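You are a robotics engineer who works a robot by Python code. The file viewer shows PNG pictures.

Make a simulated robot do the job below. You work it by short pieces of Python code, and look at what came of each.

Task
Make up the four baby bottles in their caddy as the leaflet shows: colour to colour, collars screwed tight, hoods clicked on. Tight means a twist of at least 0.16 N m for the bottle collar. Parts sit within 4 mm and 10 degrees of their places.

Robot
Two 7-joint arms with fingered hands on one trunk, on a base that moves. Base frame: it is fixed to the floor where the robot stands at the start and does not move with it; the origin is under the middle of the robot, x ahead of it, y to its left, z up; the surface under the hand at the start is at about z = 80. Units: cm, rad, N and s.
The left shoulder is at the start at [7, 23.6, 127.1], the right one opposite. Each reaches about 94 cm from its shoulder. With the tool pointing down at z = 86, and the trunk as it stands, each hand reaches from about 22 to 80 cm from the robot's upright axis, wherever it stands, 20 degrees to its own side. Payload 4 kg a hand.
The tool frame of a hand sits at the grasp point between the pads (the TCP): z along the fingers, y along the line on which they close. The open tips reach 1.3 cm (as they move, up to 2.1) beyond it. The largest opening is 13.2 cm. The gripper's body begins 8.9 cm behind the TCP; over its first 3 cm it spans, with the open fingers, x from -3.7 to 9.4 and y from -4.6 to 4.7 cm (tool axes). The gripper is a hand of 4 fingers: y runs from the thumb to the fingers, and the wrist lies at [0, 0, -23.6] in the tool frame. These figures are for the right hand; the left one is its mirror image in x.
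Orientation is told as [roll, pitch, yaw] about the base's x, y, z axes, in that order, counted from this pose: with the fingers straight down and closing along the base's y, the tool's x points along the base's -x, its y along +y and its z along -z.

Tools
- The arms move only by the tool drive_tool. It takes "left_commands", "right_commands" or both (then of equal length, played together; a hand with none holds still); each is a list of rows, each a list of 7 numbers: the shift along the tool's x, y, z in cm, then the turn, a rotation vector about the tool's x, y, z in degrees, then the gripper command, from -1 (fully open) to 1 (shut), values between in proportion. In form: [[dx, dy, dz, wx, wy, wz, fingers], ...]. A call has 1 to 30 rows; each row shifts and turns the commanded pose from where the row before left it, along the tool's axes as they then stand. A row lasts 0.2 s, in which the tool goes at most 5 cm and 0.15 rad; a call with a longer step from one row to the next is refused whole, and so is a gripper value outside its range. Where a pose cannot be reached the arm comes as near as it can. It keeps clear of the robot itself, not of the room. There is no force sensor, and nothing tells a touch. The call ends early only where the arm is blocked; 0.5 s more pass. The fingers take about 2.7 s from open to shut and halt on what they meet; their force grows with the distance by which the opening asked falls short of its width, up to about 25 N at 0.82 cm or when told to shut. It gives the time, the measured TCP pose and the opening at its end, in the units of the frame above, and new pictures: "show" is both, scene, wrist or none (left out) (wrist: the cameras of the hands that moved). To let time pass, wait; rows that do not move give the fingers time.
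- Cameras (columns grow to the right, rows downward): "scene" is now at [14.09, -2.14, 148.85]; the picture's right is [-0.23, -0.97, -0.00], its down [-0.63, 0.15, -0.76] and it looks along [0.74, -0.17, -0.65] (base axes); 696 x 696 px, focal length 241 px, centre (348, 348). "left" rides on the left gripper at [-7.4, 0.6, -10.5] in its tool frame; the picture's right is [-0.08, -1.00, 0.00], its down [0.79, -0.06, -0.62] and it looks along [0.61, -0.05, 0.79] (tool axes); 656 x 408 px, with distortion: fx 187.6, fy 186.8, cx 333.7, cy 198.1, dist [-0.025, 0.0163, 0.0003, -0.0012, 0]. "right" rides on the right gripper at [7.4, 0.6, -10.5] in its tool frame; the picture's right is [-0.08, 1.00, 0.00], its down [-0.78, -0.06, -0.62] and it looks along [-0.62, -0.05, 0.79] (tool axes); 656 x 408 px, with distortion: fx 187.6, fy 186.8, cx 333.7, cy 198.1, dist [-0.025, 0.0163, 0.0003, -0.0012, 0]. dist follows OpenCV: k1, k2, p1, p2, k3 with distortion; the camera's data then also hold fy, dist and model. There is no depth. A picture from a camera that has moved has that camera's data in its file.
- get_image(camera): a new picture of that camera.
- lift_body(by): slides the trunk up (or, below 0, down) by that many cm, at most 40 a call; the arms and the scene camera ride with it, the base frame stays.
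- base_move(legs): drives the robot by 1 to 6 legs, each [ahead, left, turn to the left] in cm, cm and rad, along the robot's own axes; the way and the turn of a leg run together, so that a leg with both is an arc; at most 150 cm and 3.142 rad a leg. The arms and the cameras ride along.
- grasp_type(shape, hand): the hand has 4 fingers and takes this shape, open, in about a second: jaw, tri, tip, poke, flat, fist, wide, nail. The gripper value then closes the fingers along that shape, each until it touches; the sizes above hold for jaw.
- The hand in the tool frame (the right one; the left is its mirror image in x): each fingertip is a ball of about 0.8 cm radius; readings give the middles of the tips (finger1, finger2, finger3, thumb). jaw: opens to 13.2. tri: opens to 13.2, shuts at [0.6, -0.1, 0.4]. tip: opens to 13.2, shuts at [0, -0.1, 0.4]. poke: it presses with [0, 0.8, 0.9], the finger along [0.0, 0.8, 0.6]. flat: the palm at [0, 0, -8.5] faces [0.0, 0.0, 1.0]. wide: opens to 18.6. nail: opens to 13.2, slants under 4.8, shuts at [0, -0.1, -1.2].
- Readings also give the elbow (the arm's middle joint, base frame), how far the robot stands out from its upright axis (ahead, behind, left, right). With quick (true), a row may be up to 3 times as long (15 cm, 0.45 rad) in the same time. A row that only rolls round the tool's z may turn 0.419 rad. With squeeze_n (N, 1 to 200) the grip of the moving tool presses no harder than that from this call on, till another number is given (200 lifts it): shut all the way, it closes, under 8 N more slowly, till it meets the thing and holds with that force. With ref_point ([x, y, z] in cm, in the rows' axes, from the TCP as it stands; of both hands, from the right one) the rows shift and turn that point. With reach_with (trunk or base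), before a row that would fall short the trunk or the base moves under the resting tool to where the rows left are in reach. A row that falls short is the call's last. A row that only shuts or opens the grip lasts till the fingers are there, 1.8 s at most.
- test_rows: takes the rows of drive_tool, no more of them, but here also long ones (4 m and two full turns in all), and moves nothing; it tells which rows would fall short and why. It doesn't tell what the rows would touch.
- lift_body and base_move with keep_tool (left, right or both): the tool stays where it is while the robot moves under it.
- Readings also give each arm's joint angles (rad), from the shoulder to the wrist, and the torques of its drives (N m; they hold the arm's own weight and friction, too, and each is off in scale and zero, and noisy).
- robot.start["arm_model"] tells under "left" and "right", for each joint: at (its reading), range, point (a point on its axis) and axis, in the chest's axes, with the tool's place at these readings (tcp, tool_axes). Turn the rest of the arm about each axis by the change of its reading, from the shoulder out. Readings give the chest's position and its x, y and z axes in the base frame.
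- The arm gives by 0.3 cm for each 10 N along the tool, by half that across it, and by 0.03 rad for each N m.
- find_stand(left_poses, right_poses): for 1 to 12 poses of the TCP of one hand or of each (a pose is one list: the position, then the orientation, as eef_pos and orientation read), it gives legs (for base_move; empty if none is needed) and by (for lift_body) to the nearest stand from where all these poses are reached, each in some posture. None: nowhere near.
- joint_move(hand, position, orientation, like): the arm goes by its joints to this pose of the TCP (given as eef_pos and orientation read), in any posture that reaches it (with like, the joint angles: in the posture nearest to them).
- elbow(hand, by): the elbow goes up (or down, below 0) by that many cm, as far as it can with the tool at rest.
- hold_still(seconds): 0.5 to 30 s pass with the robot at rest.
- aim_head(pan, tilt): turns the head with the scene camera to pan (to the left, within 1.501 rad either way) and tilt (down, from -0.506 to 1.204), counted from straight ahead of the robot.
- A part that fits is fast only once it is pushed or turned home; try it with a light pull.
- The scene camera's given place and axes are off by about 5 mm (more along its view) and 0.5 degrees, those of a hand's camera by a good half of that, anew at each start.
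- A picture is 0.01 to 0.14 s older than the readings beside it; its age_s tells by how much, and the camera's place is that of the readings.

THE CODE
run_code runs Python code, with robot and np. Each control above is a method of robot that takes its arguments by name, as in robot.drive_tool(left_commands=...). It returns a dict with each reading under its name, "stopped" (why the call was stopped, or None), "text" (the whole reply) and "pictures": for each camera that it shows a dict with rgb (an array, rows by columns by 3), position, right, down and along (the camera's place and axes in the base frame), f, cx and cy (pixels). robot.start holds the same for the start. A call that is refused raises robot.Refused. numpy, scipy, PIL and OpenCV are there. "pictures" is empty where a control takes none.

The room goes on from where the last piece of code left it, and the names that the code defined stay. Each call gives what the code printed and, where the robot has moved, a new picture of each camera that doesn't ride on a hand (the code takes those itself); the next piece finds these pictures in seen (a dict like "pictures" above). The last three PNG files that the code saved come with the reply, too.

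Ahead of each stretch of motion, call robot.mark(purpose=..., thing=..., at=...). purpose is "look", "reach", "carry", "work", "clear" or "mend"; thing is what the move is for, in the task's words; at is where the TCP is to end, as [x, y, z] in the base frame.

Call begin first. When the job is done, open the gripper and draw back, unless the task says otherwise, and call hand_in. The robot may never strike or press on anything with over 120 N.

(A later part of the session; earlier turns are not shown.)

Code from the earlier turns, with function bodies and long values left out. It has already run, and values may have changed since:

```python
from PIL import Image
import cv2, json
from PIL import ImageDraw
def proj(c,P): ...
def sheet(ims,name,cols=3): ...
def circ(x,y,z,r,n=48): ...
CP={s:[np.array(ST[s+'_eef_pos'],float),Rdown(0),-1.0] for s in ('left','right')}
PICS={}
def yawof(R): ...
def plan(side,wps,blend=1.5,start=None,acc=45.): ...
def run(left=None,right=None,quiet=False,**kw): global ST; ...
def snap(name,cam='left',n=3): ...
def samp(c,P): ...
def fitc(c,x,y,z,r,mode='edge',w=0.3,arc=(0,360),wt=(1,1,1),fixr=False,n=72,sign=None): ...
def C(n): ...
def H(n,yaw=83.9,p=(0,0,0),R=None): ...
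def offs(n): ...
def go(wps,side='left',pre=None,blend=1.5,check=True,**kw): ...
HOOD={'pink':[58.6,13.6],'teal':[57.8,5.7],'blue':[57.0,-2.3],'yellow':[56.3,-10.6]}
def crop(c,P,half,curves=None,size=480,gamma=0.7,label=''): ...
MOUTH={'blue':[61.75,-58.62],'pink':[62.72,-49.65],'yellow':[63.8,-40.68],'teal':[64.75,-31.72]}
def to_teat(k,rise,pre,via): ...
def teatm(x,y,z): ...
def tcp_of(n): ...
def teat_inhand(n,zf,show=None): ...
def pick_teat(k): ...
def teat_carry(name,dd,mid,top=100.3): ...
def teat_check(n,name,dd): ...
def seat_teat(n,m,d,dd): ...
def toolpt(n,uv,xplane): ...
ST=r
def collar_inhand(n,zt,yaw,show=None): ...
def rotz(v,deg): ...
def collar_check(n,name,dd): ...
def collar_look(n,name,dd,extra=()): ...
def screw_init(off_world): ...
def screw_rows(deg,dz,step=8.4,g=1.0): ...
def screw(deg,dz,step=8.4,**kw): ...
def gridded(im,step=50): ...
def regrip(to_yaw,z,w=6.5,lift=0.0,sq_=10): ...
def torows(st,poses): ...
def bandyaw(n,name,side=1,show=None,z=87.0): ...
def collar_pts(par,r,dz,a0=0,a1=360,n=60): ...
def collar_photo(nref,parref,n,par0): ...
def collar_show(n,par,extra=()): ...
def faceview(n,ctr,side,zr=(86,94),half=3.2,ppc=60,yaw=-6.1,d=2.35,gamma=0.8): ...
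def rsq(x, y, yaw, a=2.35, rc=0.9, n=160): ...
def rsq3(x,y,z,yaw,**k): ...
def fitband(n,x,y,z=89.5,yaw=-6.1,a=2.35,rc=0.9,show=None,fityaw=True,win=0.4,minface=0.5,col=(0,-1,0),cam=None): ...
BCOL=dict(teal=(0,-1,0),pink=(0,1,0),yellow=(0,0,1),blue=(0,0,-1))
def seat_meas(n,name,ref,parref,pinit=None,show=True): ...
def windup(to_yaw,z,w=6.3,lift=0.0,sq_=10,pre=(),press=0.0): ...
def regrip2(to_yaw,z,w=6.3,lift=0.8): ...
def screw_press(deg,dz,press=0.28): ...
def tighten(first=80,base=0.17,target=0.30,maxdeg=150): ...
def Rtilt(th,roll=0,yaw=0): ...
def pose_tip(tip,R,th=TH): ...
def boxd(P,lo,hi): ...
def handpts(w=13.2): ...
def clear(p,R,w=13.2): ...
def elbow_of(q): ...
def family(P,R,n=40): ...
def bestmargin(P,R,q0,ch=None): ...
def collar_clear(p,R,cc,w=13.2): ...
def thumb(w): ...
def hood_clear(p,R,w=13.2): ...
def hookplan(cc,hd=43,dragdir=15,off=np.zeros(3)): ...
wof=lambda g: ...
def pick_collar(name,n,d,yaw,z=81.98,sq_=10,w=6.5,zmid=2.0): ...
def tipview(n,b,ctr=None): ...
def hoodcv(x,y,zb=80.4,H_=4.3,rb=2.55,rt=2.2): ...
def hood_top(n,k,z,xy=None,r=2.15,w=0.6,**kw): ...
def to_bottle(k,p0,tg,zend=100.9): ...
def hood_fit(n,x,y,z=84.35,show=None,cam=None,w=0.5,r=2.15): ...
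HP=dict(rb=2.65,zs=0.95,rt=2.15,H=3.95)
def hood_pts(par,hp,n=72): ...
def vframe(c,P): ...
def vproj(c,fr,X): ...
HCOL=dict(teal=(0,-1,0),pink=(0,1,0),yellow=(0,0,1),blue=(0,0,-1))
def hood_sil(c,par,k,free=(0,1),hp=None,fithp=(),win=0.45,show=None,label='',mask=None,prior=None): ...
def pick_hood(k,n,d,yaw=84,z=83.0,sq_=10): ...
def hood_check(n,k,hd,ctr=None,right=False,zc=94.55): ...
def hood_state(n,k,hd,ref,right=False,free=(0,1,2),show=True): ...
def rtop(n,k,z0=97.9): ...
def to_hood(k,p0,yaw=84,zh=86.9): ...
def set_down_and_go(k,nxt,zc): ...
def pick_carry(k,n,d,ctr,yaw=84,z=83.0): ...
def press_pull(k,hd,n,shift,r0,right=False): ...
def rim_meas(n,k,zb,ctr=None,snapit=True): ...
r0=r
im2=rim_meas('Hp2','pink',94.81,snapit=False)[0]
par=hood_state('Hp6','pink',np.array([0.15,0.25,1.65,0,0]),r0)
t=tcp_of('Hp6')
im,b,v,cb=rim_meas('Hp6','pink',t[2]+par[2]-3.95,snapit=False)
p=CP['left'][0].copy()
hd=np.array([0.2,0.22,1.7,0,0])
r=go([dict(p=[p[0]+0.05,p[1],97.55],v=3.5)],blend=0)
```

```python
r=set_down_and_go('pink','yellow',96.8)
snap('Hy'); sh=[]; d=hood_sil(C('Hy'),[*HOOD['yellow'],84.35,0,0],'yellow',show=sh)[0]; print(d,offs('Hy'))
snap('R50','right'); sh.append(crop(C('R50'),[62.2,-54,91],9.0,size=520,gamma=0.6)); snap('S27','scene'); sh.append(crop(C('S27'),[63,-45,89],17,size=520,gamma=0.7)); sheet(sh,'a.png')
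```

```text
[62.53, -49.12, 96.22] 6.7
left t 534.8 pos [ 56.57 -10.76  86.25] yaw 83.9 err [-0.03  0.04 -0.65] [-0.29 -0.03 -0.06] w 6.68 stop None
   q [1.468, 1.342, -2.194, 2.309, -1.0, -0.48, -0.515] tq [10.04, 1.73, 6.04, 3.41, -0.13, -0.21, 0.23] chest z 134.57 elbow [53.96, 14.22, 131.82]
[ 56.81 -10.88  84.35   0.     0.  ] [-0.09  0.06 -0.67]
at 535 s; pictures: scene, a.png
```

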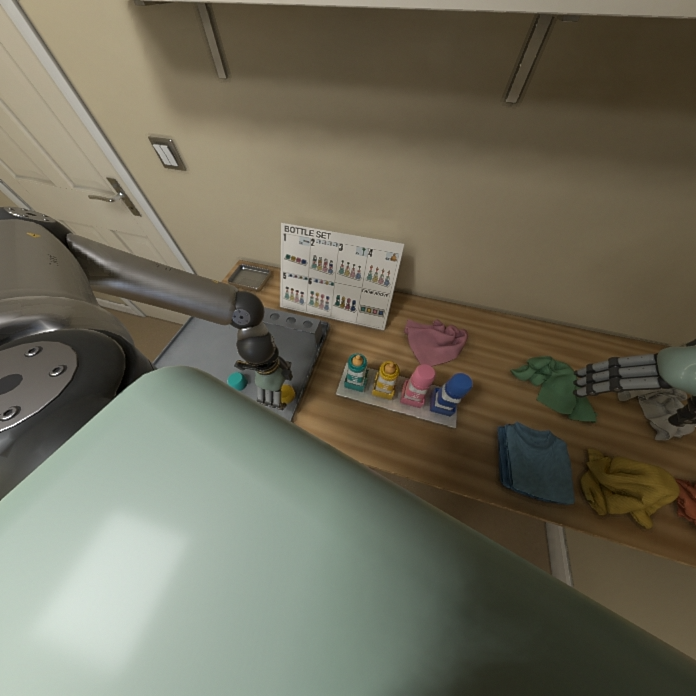

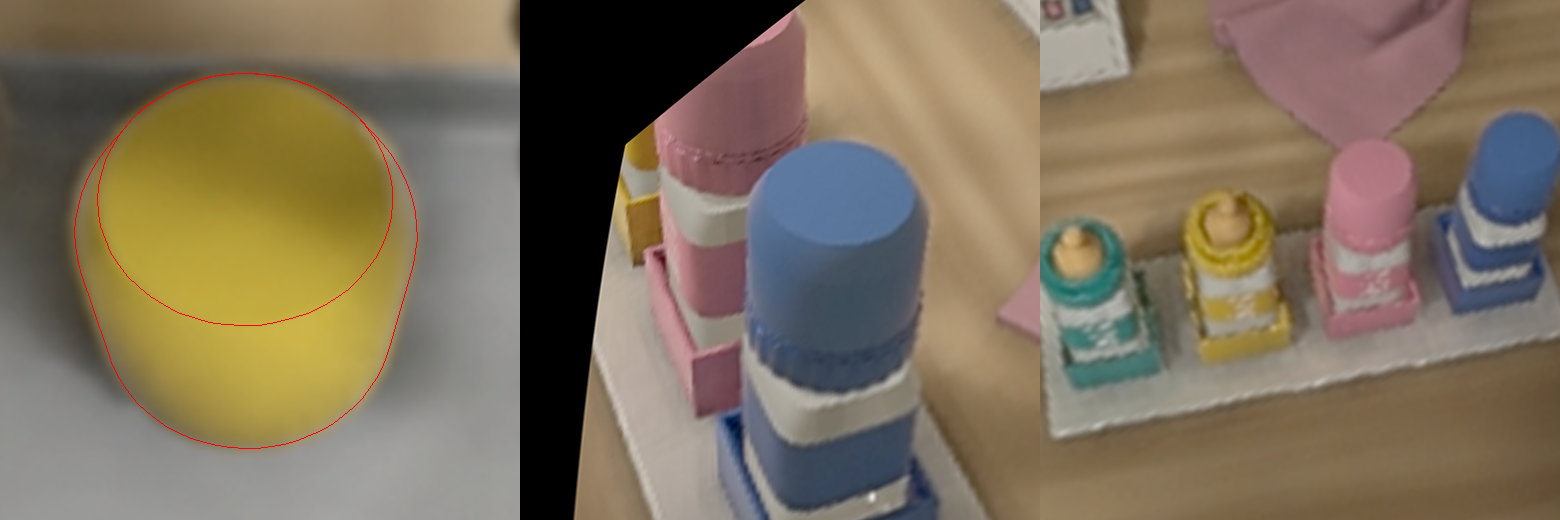

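```python
def pick_carry(k,n,d,ctr,yaw=84,z=83.0):
    o=offs(n); o[2]*=0.92
    g=np.r_[np.array(d[:2])-rotz([0.06,0.13],yaw-180),z]-o; r0=ST
    pp=plan('left',[dict(p=g+[0,0,2.0],v=6),dict(p=g,v=5)],blend=0.3)
    r=run(left=pp+[(pp[-1][0],pp[-1][1],1.0)]*3,squeeze_n=14); print(r['left_fingertips'])
    snap(n+'g'); zt=84.35-tcp_of(n+'g')[2]; sh=[]
    a=hood_sil(H(n+'g',180),[0.08,0.15,zt,0,0],k,show=sh,label='g')[0]; print('in hand',a)
    assert 3.7<r['left_width']<4.7 and abs(a[0])<0.4 and abs(a[1])<0.5
    robot.mark(purpose='carry',thing=k+' hood',at=[*MOUTH[k],96.5])
    tg=np.array(ctr)-rotz([0.14,0.17],yaw-180)-np.array([-0.05,0.08])
    w=to_bottle(k,g,tg,zend=100.3)+[dict(p=[tg[0],tg[1],95.05+3.95-zt+0.45],v=5)]
    r=go(w,blend=0.6); print(r['left_fingertips'])
    snap(n+'u'); b=hood_sil(H(n+'u',180),[0.1,0.14,zt,0,0],k,show=sh,label='u',mask=lambda a:(a<25)|(a>155))[0]; print('in hand',b)
    t=tcp_of(n+'u'); zb=t[2]+zt-3.95; print('bottom z',zb,'offs',offs(n+'u'),'hood by grip',t[:2]+rotz(b[:2],yaw-180))
    sh.append(rim_meas(n+'u',k,zb,ctr,snapit=False)[0]); sheet(sh,'a.png'); return b
hy=pick_carry('yellow','Hy',d,(63.78,-40.7)); r0=ST
```

```text
left t 537.7 pos [ 56.87 -10.71  82.9 ] yaw 84.0 err [ 0.1   0.17 -0.72] [-0.29 -0.03 -0.  ] w 4.15 stop None
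   q [1.307, 1.29, -2.131, 2.21, -0.895, -0.511, -0.588] tq [10.72, 4.41, 5.75, 3.49, -0.06, -0.16, 0.16] chest z 134.92 elbow [54.95, 13.56, 130.07]
[[-2.25, 2.04, 0.64], [0.03, 3.27, 0.61], [2.23, 2.27, 0.48], [-0.07, -3.6, 0.38]]
in hand [0.05 0.16 1.39 0.   0.  ]
left t 542.1 pos [ 63.69 -40.53  97.38] yaw 84.0 err [ 0.01  0.09 -0.68] [-0.18 -0.04 -0.  ] w 4.01 stop None
   q [1.761, 0.391, -2.002, 1.983, -1.169, 0.017, 0.215] tq [21.64, 1.7, 8.36, -0.23, -0.05, -0.11, 0.21] chest z 134.77 elbow [68.22, -14.57, 139.58]
[[-2.28, 2.02, 0.47], [0.01, 3.06, 0.53], [2.3, 2.06, 0.5], [-0.03, -3.31, 0.24]]
in hand [0.08 0.03 1.39 0.   0.  ]
bottom z 94.88428679391079 offs [ 0.    0.17 -0.62] hood by grip [ 63.7  -40.54]
Hyu tcp [ 63.68 -40.46  97.45] band [ 64.04 -40.74] collar [ 64.03 -40.68] hood bottom [ 63.82 -40.48] 0.008 -> hood-collar [-0.21  0.23]
at 542 s; pictures: scene, a.png
```

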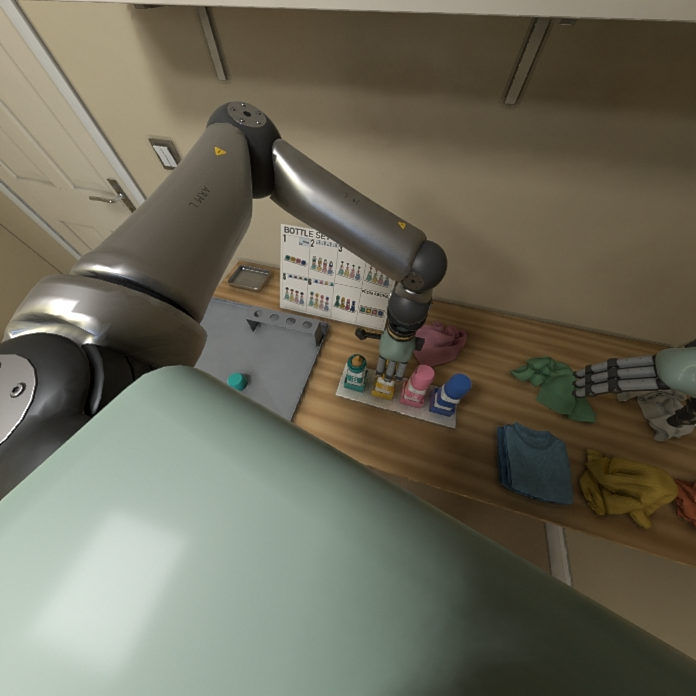

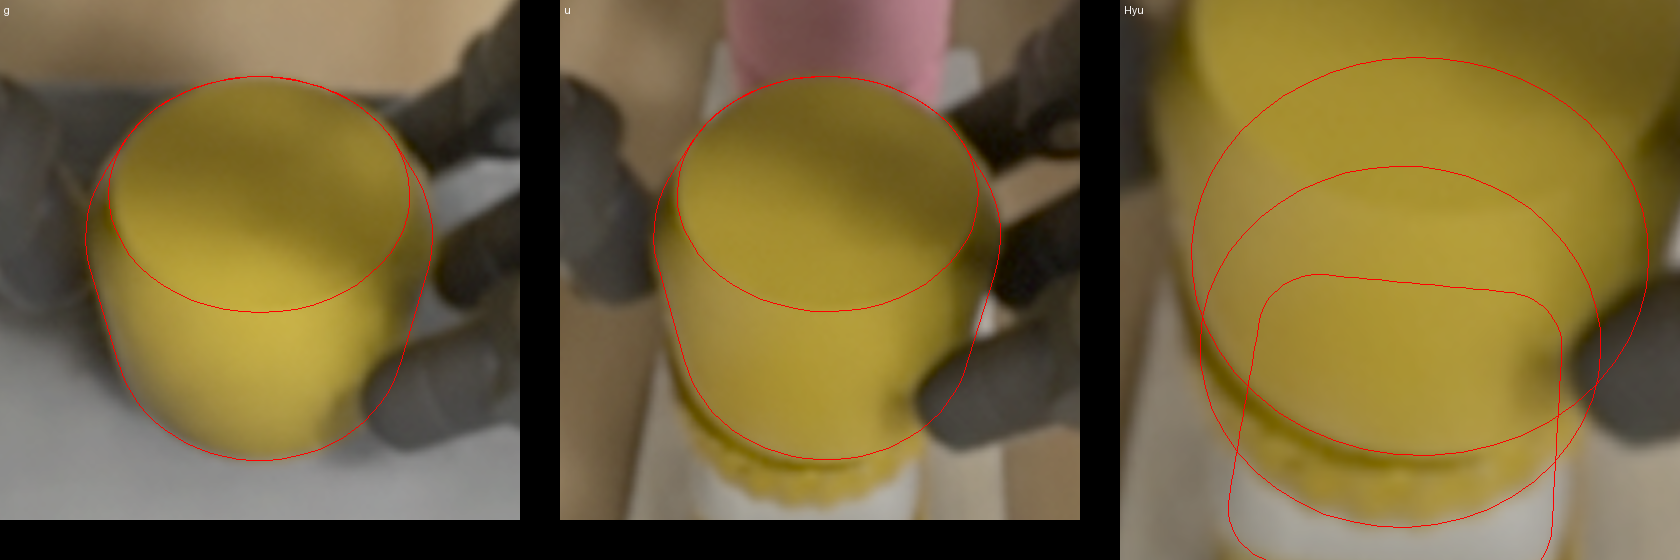

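```python
p=CP['left'][0].copy()
r=go([dict(p=p+[0.22,-0.08,-0.1],v=1.0)],blend=0); r0=r
snap('Hy2'); t=tcp_of('Hy2'); zb=t[2]+hy[2]-3.95; print(zb,offs('Hy2'))
sheet([rim_meas('Hy2','yellow',zb,(64.0,-40.7),snapit=False)[0]],'a.png')
```

```text
left t 542.9 pos [ 63.88 -40.64  97.4 ] yaw 84.0 err [-0.02  0.06 -0.56] [-0.18 -0.04 -0.  ] w 4.01 stop None
   q [1.759, 0.391, -2.004, 1.976, -1.169, 0.019, 0.209] tq [21.62, 1.35, 8.3, -0.39, -0.07, -0.09, 0.12] chest z 134.77 elbow [68.22, -14.57, 139.58]
94.85917022549451 [-0.08  0.17 -0.54]
Hy2 tcp [ 63.82 -40.53  97.42] band [ 64.02 -40.74] collar [ 64.   -40.68] hood bottom [ 63.93 -40.54] 0.001 -> hood-collar [-0.08  0.17]
at 543 s; pictures: scene, a.png
```

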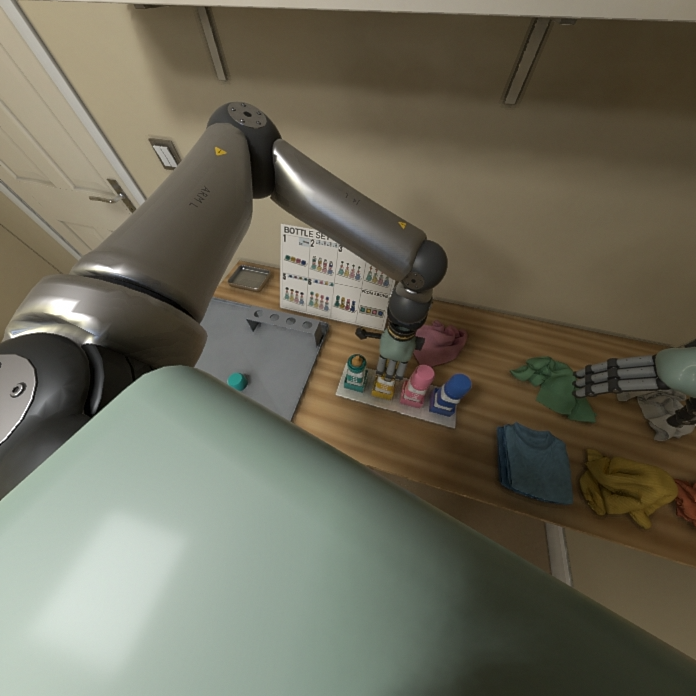

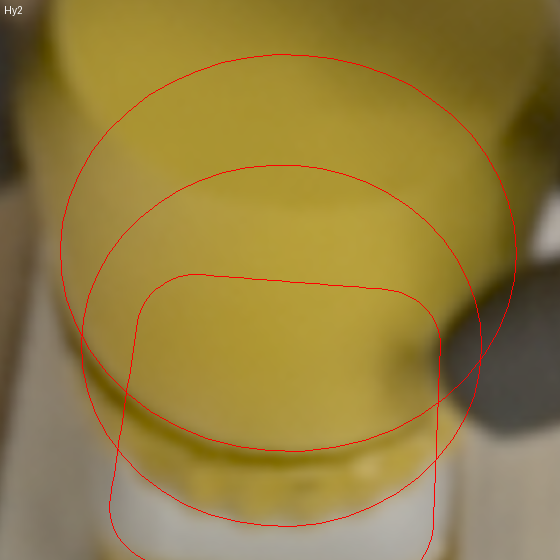

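```python
import inspect
zc=press_pull('yellow',hy,'Hy2',np.array([0.07,-0.06]),r0); print(zc)
```

```text
left t 543.8 pos [ 63.98 -40.67  96.92] yaw 84.1 err [ 0.01  0.09 -0.2 ] [-0.51 -0.47  0.05] w 4.01 stop None
   q [1.751, 0.387, -2.007, 1.969, -1.164, 0.003, 0.206] tq [16.74, 0.1, 6.0, -0.1, 0.36, 0.0, 0.2] chest z 134.77 elbow [68.22, -14.83, 139.57]
tcp [ 63.98 -40.69  96.96] cmd z 97.12 in hand [-0.   -0.03  1.53  0.    0.  ] 0.045 top 98.50 F [ -1.15  -2.19 -11.43] [[-2.28, 2.02, 0.47], [-0.05, 3.17, 0.57], [2.3, 2.06, 0.5], [0.01, -3.09, 0.33]]
not seated: stop
None
at 544 s; pictures: scene, a.png
```

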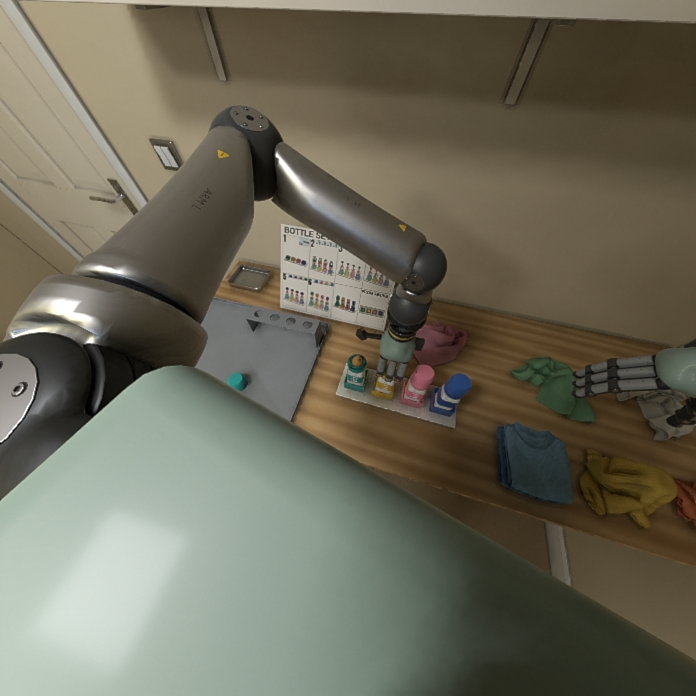

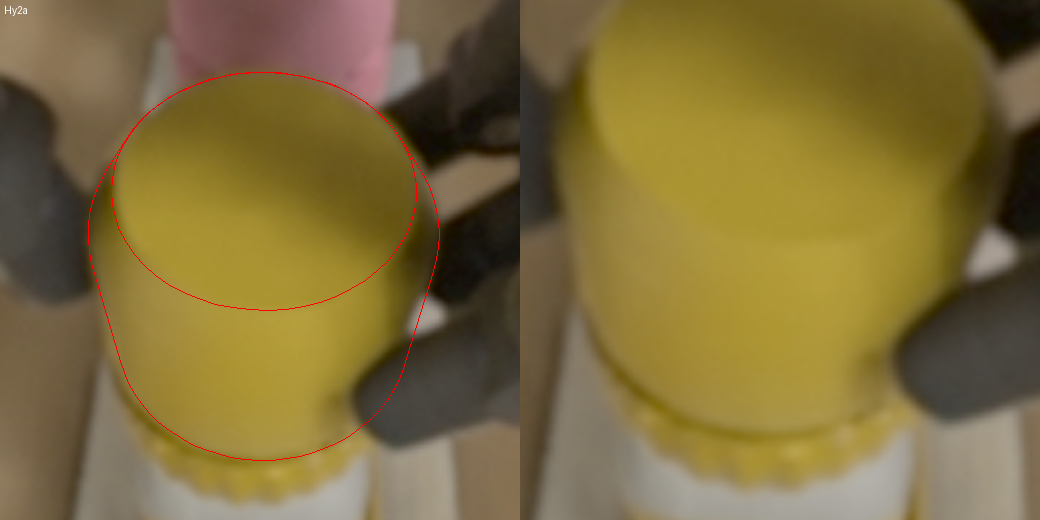

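```python
im,b,v,cb=rim_meas('Hy3','yellow',94.55,(64.0,-40.7))
t=tcp_of('Hy3')
sh=[]
par,_,e=hood_sil(H('Hy3',180),[0,0,1.5,0,0],'yellow',free=(0,1,2,3,4),show=sh,label='tilt',mask=lambda a:(a<25)|(a>155),prior=[.3,.3,0.1,0.1,0.1])
print(par,e)
sheet([im,sh[0],crop(C('Hy3'),[t[0],t[1],94.0],3.4,size=560,gamma=0.6)],'a.png')
print([k for k in PICS if k.startswith('H')][-30:])
```

```text
Hy3 tcp [ 63.98 -40.69  96.96] band [ 64.09 -40.85] collar [ 64.13 -40.81] hood bottom [ 64.11 -40.73] 0.009 -> hood-collar [-0.   0.1]
[-0.01 -0.03  1.54 -0.02 -0.09] 0.03627342253808585
['Hbu', 'Hb1', 'Hb1r', 'Hb2', 'Hb2r', 'Hb3', 'Hb3r', 'Hb4', 'Hb4r', 'Hb5', 'Hb5r', 'Hp', 'Hpg', 'Hpu', 'Hp1', 'Hp2', 'Hp2r', 'Hp2a', 'Hp3', 'Hp4', 'Hp5', 'Hp6', 'Hp7', 'Hp8', 'Hy', 'Hyg', 'Hyu', 'Hy2', 'Hy2a', 'Hy3']
at 544 s; pictures: a.png
```

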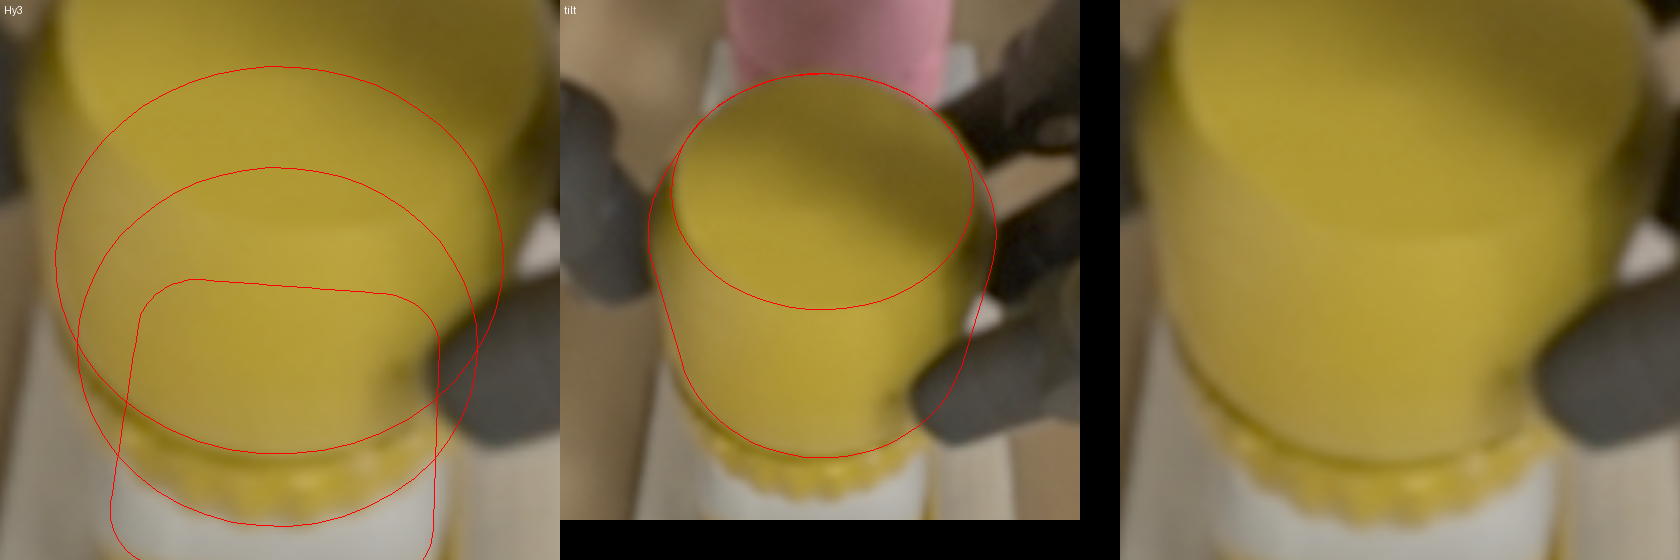

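```python
ims=[]
for n,k in [('Hy2','yellow'),('Hy3','yellow'),('Hp2a','pink'),('Hp4','pink'),('Hp5','pink'),('Hp6','pink')]:
    t=tcp_of(n); print(n,t,offs(n))
    ims.append(crop(C(n),[t[0],t[1],94.0],3.6,size=520,gamma=0.6,label=n))
sheet(ims[:3],'a.png'); sheet(ims[3:],'b.png')
for n in ['Hy2','Hy3']:
    print(fitband(n,64.0,-40.7,z=89.05,col=BCOL['yellow']))
```

```text
Hy2 [ 63.82 -40.53  97.42] [-0.08  0.17 -0.54]
Hy3 [ 63.98 -40.69  96.96] [ 0.01  0.07 -0.16]
Hp2a [ 62.73 -49.38  96.97] [ 0.03 -0.05 -0.04]
Hp4 [ 62.43 -49.31  96.74] [-0.09 -0.01  0.44]
Hp5 [ 62.5  -49.27  96.99] [-0.02  0.02 -0.61]
Hp6 [ 62.61 -49.33  96.38] [ 0.09 -0.04 -0.27]
(array([ 64.02, -40.74,  -8.07]), np.float64(0.012108194827243113))
(array([ 64.09, -40.85,  -7.82]), np.float64(0.019815424148688473))
at 544 s; pictures: a.png, b.png
```

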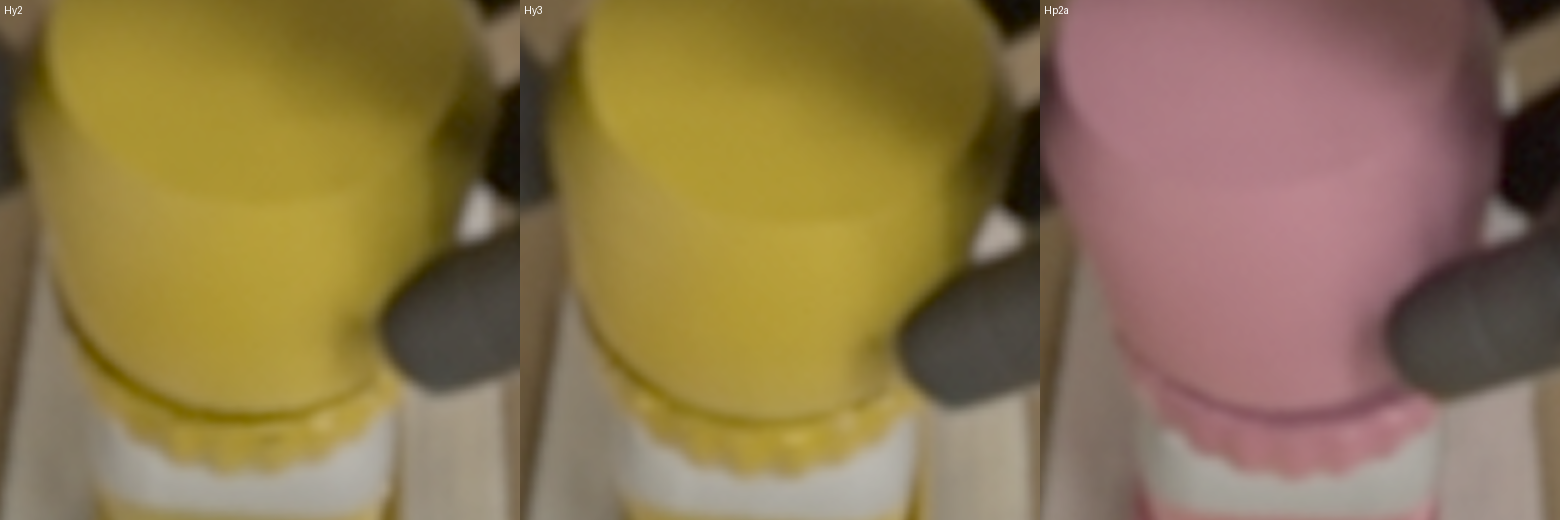

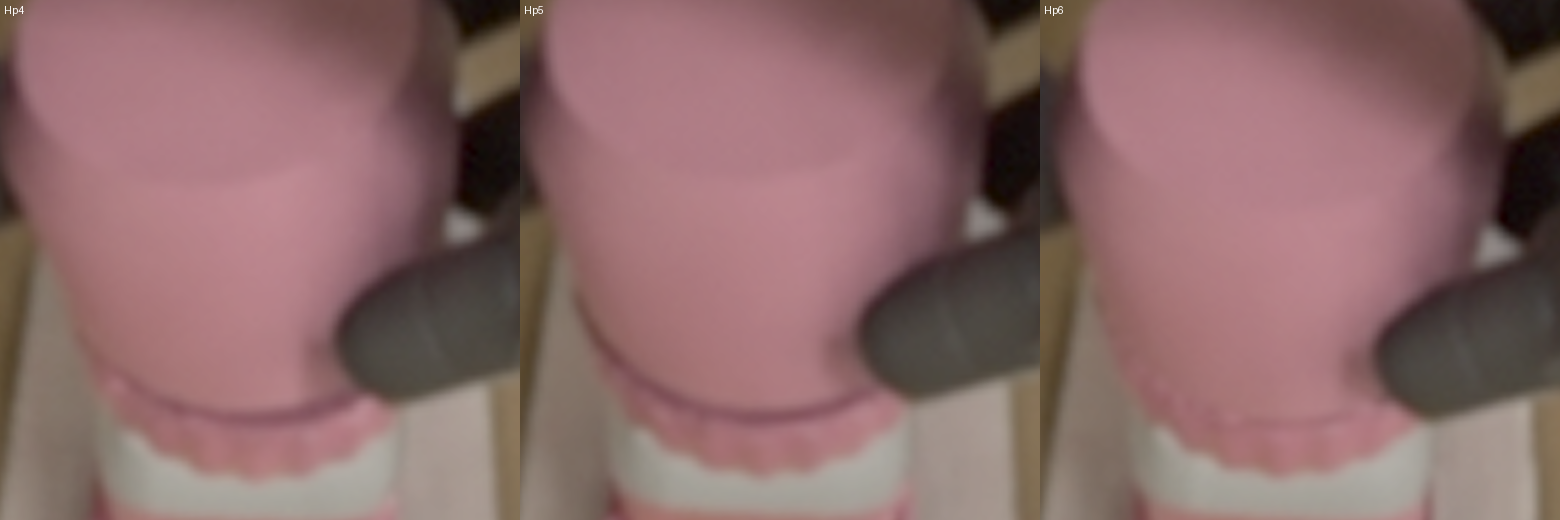

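```python
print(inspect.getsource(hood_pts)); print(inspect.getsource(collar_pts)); print(HP); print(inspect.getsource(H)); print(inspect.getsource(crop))
import matplotlib
def unwrap(n,ctr,r=2.6,zs=(91.5,96.0),span=75,size=(900,360),gamma=0.6):
    c=C(n); yw=yawof(PICS[n]['tR'])
    a=np.radians(np.linspace(yw-span,yw+span,size[0])); z=np.linspace(zs[1],zs[0],size[1])
    P=np.stack([ctr[0]+r*np.cos(a)[None,:]+0*z[:,None],ctr[1]+r*np.sin(a)[None,:]+0*z[:,None],z[:,None]+0*a[None,:]],2)
    return samp(c,P)
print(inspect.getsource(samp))
```

```text
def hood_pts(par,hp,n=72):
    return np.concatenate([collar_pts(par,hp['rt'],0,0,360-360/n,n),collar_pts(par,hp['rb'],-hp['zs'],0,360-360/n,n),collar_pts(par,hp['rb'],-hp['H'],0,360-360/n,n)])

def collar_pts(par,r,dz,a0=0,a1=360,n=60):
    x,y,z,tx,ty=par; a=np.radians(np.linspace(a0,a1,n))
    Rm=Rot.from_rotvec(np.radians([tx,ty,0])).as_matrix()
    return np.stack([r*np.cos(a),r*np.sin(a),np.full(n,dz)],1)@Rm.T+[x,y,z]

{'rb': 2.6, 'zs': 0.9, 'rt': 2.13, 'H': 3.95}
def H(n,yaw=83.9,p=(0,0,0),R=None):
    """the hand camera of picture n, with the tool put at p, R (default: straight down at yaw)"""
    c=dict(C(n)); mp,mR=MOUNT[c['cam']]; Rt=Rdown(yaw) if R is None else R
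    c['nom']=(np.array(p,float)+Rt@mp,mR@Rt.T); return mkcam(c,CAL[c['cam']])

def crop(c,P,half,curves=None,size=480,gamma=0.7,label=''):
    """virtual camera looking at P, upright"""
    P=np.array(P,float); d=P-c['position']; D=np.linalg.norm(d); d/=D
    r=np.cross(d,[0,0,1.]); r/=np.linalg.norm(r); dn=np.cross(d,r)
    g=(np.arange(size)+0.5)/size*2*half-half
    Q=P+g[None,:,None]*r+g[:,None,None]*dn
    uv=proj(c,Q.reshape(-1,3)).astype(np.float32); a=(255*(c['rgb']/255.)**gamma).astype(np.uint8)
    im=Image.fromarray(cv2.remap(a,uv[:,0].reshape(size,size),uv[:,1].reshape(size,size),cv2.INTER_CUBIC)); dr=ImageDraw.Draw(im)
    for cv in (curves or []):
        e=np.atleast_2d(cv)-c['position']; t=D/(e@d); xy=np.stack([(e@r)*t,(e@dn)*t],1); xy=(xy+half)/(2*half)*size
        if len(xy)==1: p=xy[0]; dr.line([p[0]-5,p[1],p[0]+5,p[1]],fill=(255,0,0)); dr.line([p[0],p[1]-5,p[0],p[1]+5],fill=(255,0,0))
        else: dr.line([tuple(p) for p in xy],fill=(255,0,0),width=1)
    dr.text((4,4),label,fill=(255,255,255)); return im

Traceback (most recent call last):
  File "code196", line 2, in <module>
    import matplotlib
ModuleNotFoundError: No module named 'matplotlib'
at 544 s; pictures: none, as the robot has not moved
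```

```python
for n,k in [('Hyu','yellow'),('Hy2','yellow'),('Hy3','yellow'),('Hp2a','pink'),('Hp4','pink'),('Hp5','pink'),('Hp6','pink')]:
    sh=[]
    c=H(n,180)
    p0,_,e0=hood_sil(c,[0.05,0.05,1.45,0,0],k,free=(0,1,2),mask=lambda a:(a<25)|(a>155),prior=[.1,.1,0.02,0.01,0.01])
    par,_,e=hood_sil(c,p0,k,free=(0,1,2,3,4),mask=lambda a:(a<25)|(a>155),prior=[.1,.1,0.02,0.002,0.002])
    top,e1=fitc(c,par[0],par[1],p0[2],2.13,fixr=False,w=0.25,wt=(1,1,1))
    print(n,np.round(p0,2),'%.3f'%e0,np.round(par,2),'%.3f'%e,'top',np.round(top,2),'%.3f'%e1)
def unwrap(n,ctr,r=2.6,zs=(91.0,96.0),span=80,size=(900,360)):
    c=C(n); yw=yawof(PICS[n]['tR'])
    a=np.radians(np.linspace(yw-span,yw+span,size[0])); z=np.linspace(zs[1],zs[0],size[1])
    P=np.stack([ctr[0]+r*np.cos(a)[None,:]+0*z[:,None],ctr[1]+r*np.sin(a)[None,:]+0*z[:,None],z[:,None]+0*a[None,:]],2)
    uv=proj(c,P.reshape(-1,3)).astype(np.float32); im=(255*(c['rgb']/255.)**0.6).astype(np.uint8)
    im=Image.fromarray(cv2.remap(im,uv[:,0].reshape(size[1],size[0]),uv[:,1].reshape(size[1],size[0]),cv2.INTER_CUBIC)); d=ImageDraw.Draw(im); d.text((4,4),n)
    for zz in (94.55,94.0,92.12):
        y=(zs[1]-zz)/(zs[1]-zs[0])*size[1]
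        for x in range(0,size[0],40): d.line([x,y,x+6,y],fill=(255,0,0))
    return im
ims=[]
for n,k,ct in [('Hy2','yellow',(64.0,-40.7)),('Hy3','yellow',(64.1,-40.8)),('Hp2a','pink',(62.7,-49.5)),('Hp5','pink',(62.7,-49.5))]:
    v,e=fitband(n,*ct,z=89.05,col=BCOL[k]); print(n,v)
    ims.append(unwrap(n,v[:2],size=(800,300)))
W=Image.new('RGB',(1600,600))
for i,im in enumerate(ims): W.paste(im,((i%2)*800,(i//2)*300))
W.save('a.png')
```

```text
Hyu [0.11 0.03 1.36 0.   0.  ] 0.035 [ -0.33   0.18   1.38  -5.25 -13.01] 0.023 top [-0.21 -0.    1.36  2.35] 0.059
Hy2 [0.07 0.03 1.39 0.   0.  ] 0.041 [ -0.34   0.17   1.4   -4.98 -12.31] 0.024 top [-0.4   0.05  1.39  2.46] 0.051
Hy3 [-0.01 -0.03  1.53  0.    0.  ] 0.041 [ -0.4    0.1    1.5   -5.02 -13.48] 0.025 top [ 0.02 -0.08  1.53  2.14] 0.024
Hp2a [0.12 0.29 1.77 0.   0.  ] 0.040 [ 0.19  0.58  1.68 -9.33  0.18] 0.024 top [0.08 0.36 1.77 2.09] 0.038
Hp4 [0.09 0.3  1.91 0.   0.  ] 0.034 [ 0.13  0.59  1.78 -9.3  -2.36] 0.024 top [0.18 0.4  1.91 2.03] 0.047
Hp5 [0.2  0.26 1.69 0.   0.  ] 0.046 [ 0.09  0.51  1.63 -8.78 -4.77] 0.022 top [0.21 0.31 1.69 2.08] 0.041
Hp6 [0.23 0.22 1.7  0.   0.  ] 0.044 [ 0.06  0.47  1.64 -8.65 -6.65] 0.023 top [0.19 0.23 1.7  2.12] 0.011
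Hy2 [ 64.02 -40.74  -8.07]
Hy3 [ 64.09 -40.85  -7.86]
Hp2a [ 62.79 -49.58  -6.62]
Hp5 [ 62.71 -49.54  -7.15]
at 544 s; pictures: a.png
```

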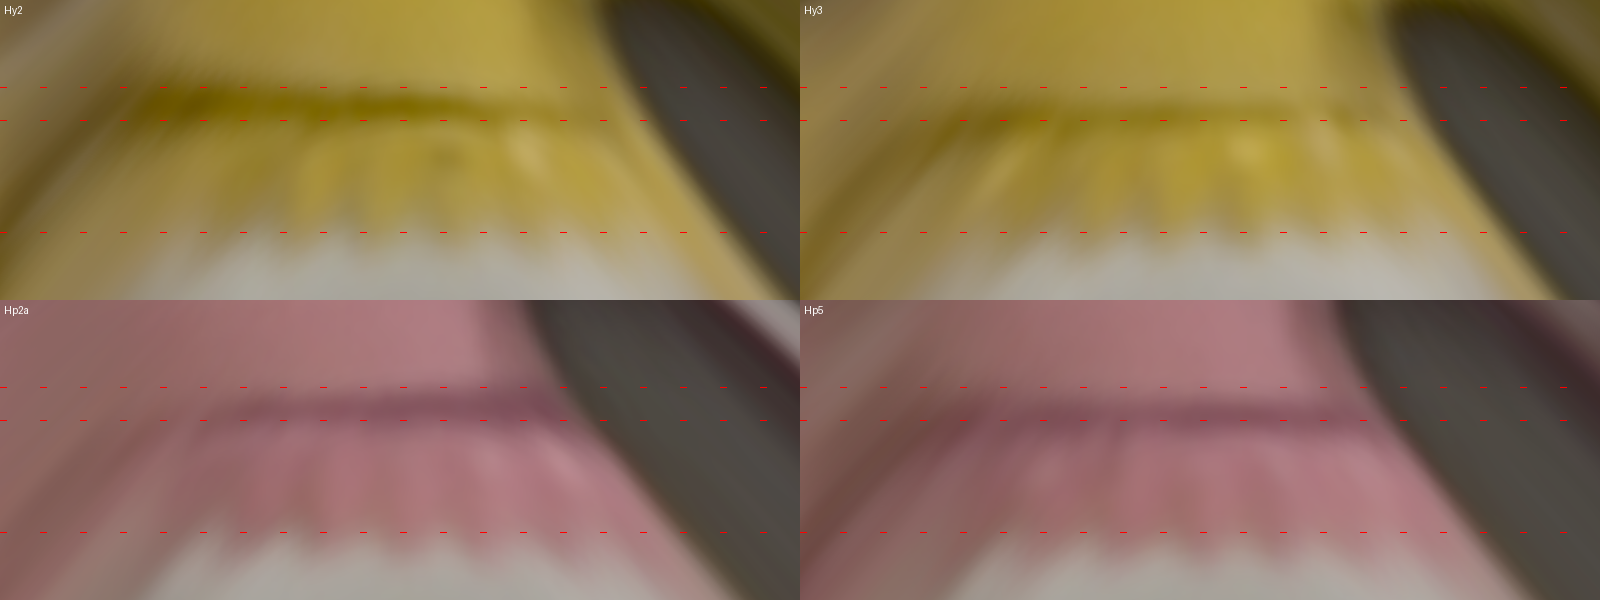

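```python
p=CP['left'][0].copy()
robot.mark(purpose='mend',thing='yellow hood',at=[p[0],p[1],97.2])
r=go([dict(p=[p[0]-0.02,p[1]-0.02,97.80],v=2)],blend=0)
par=hood_state('Hy4','yellow',[0,0,1.48,0,0],r0); t=tcp_of('Hy4'); zb=t[2]+par[2]-3.95; print('zb',zb)
im,b,v,cb=rim_meas('Hy4','yellow',zb,(64.05,-40.75),snapit=False)
sheet([im,crop(C('Hy4'),[t[0],t[1],94.0],3.4,size=560,gamma=0.6)],'a.png'); unwrap('Hy4',v[:2],size=(800,300)).save('b.png')
```

```text
left t 544.6 pos [ 63.9  -40.65  97.35] yaw 84.0 err [-0.05  0.13 -0.45] [-0.22  0.08 -0.  ] w 4.06 stop None
   q [1.756, 0.389, -2.002, 1.972, -1.169, 0.016, 0.206] tq [21.9, 0.86, 8.59, -0.54, -0.12, -0.03, 0.18] chest z 134.78 elbow [68.23, -14.61, 139.44]
tcp [ 63.87 -40.67  97.33] cmd z 97.80 in hand [0.06 0.01 1.43 0.   0.  ] 0.034 top 98.76 F [-0.12 -0.69  0.92] [[-2.28, 2.02, 0.47], [-0.05, 3.17, 0.57], [2.3, 2.06, 0.5], [0.0, -3.32, 0.22]]
zb 94.81038742678324
Hy4 tcp [ 63.87 -40.67  97.33] band [ 63.95 -40.79] collar [ 63.98 -40.75] hood bottom [ 63.95 -40.66] 0.002 -> hood-collar [-0.01  0.11]
at 545 s; pictures: scene, a.png, b.png
```

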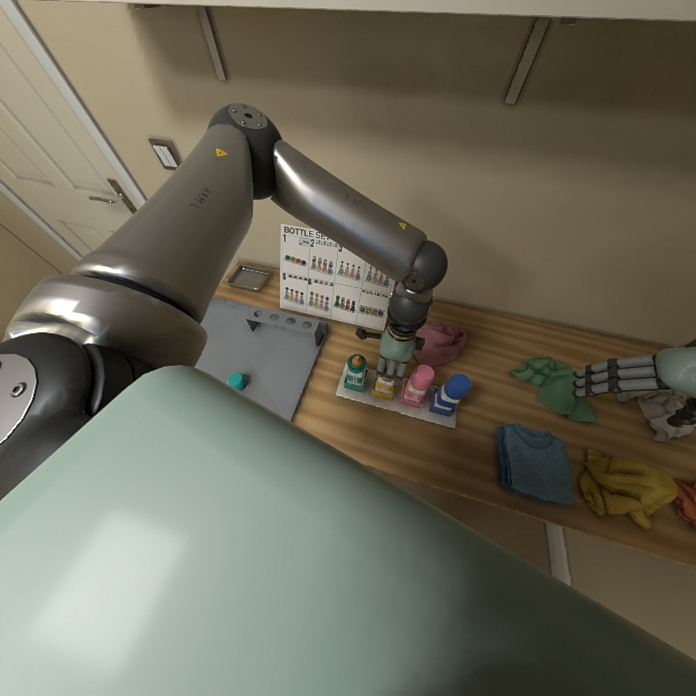

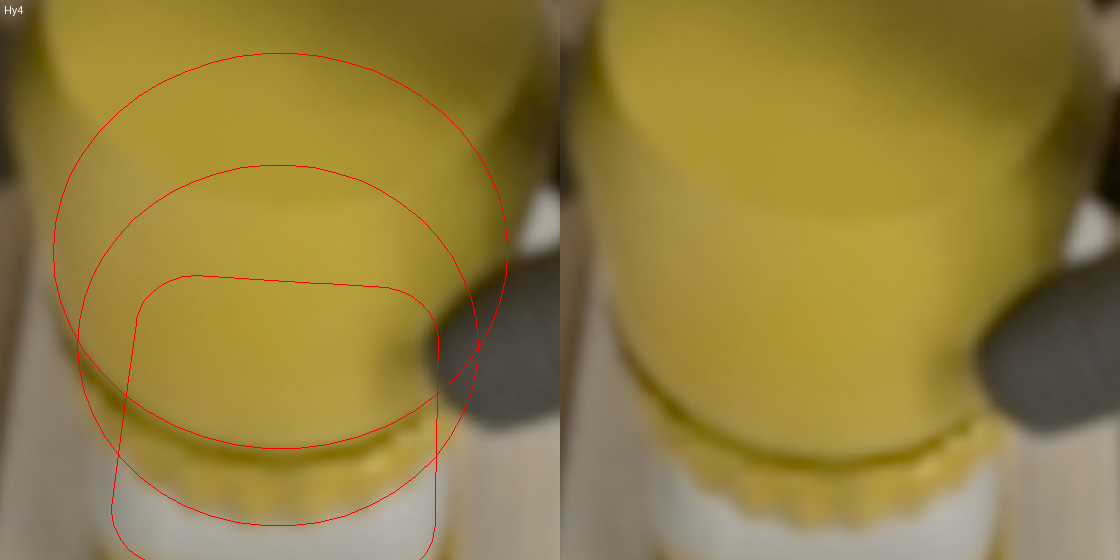

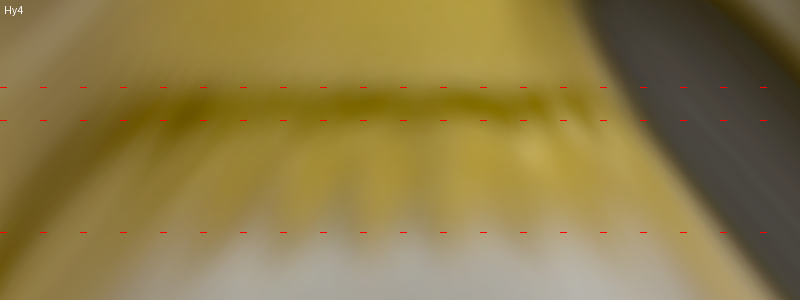

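```python
p=CP['left'][0].copy()
robot.mark(purpose='work',thing='yellow hood',at=[p[0],p[1]-0.1,96.5])
r=go([dict(p=[p[0],p[1]-0.10,97.66],v=1.2)],blend=0)
par=hood_state('Hy5','yellow',[0.05,0,1.43,0,0],r0); t=tcp_of('Hy5'); zb=t[2]+par[2]-3.95; print('zb',zb)
im,b,v,cb=rim_meas('Hy5','yellow',zb,(64.0,-40.78),snapit=False)
sheet([im,crop(C('Hy5'),[t[0],t[1],94.0],3.4,size=560,gamma=0.6)],'a.png'); unwrap('Hy5',v[:2],size=(800,300)).save('b.png')
```

```text
left t 545.1 pos [ 63.89 -40.79  97.16] yaw 84.0 err [-0.06  0.09 -0.5 ] [-0.22  0.08 -0.  ] w 4.06 stop None
   q [1.752, 0.384, -2.002, 1.967, -1.169, 0.014, 0.206] tq [21.56, 0.89, 8.06, -0.42, -0.01, -0.16, 0.17] chest z 134.79 elbow [67.95, -14.87, 139.68]
tcp [ 63.86 -40.7   97.13] cmd z 97.66 in hand [0.05 0.01 1.43 0.   0.  ] 0.040 top 98.56 F [-0.18 -0.59 -1.02] [[-2.28, 2.02, 0.47], [-0.05, 3.17, 0.57], [2.3, 2.06, 0.5], [0.0, -3.32, 0.22]]
zb 94.60920371681557
Hy5 tcp [ 63.86 -40.7   97.13] band [ 63.95 -40.73] collar [ 63.96 -40.7 ] hood bottom [ 63.94 -40.68] 0.000 -> hood-collar [-0.02  0.03]
at 545 s; pictures: scene, a.png, b.png
```

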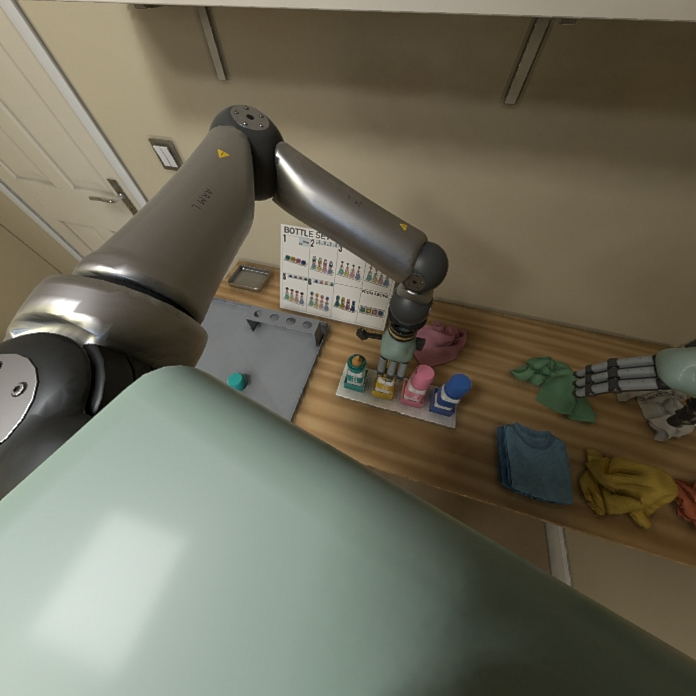

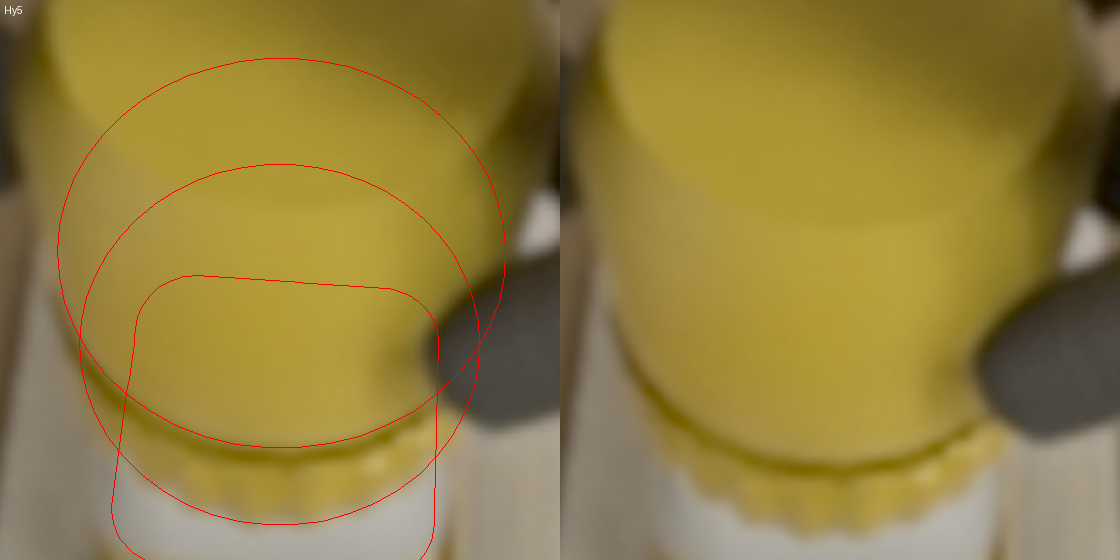

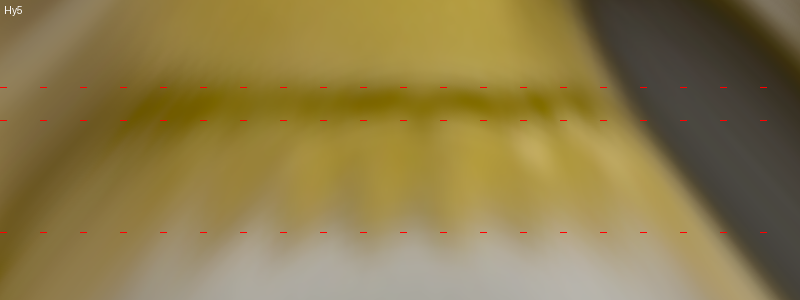

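```python
hy=np.array([0.05,0.01,1.43,0,0]); r0=ST
zc=press_pull('yellow',hy,'Hy5',np.array([0.0,0.0]),r0); print(zc)
```

```text
left t 546.0 pos [ 63.9  -40.74  96.61] yaw 84.0 err [-0.05  0.14 -0.46] [-0.22  0.08 -0.  ] w 4.07 stop None
   q [1.742, 0.382, -2.007, 1.958, -1.164, 0.005, 0.201] tq [19.91, 0.72, 7.49, -0.44, 0.3, -0.19, 0.11] chest z 134.77 elbow [68.39, -14.62, 139.12]
tcp [ 63.85 -40.74  96.64] cmd z 97.07 in hand [0.1  0.02 1.44 0.   0.  ] 0.043 top 98.08 F [ 0.12 -0.93 -3.97] [[-2.28, 2.02, 0.47], [-0.01, 3.1, 0.51], [2.3, 2.06, 0.5], [0.0, -3.32, 0.22]]
left t 547.0 pos [ 63.9  -40.83  96.39] yaw 84.0 err [-0.05  0.05  0.35] [-0.19 -0.15 -0.  ] w 4.1 stop None
   q [1.742, 0.374, -2.025, 1.946, -1.147, 0.005, 0.194] tq [13.34, -0.16, 3.62, -0.57, 1.04, -0.34, 0.15] chest z 134.91 elbow [68.06, -15.33, 139.47]
tcp [ 63.92 -40.85  96.38] cmd z 96.04 in hand [0.01 0.07 1.64 0.   0.  ] 0.034 top 98.02 F [  0.51  -3.54 -22.02] [[-2.28, 1.96, 0.42], [-0.01, 3.1, 0.51], [2.33, 1.93, 0.4], [0.0, -3.32, 0.22]]
left t 548.1 pos [ 63.9  -40.83  97.26] yaw 83.8 err [-0.05  0.05 -0.48] [-0.22  0.08 -0.18] w 4.06 stop None
   q [1.758, 0.38, -2.011, 1.965, -1.161, 0.017, 0.208] tq [22.12, 1.02, 8.42, -0.86, -0.08, -0.1, 0.21] chest z 134.95 elbow [67.94, -14.98, 139.61]
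tcp [ 63.84 -40.84  97.25] cmd z 97.74 in hand [0.03 0.03 1.49 0.   0.  ] 0.035 top 98.74 F [ 0.85 -0.25  1.46] [[-2.28, 1.96, 0.42], [-0.01, 3.1, 0.51], [2.32, 2.0, 0.52], [0.01, -3.18, 0.31]]
97.04388564363778
at 548 s; pictures: scene, a.png
```

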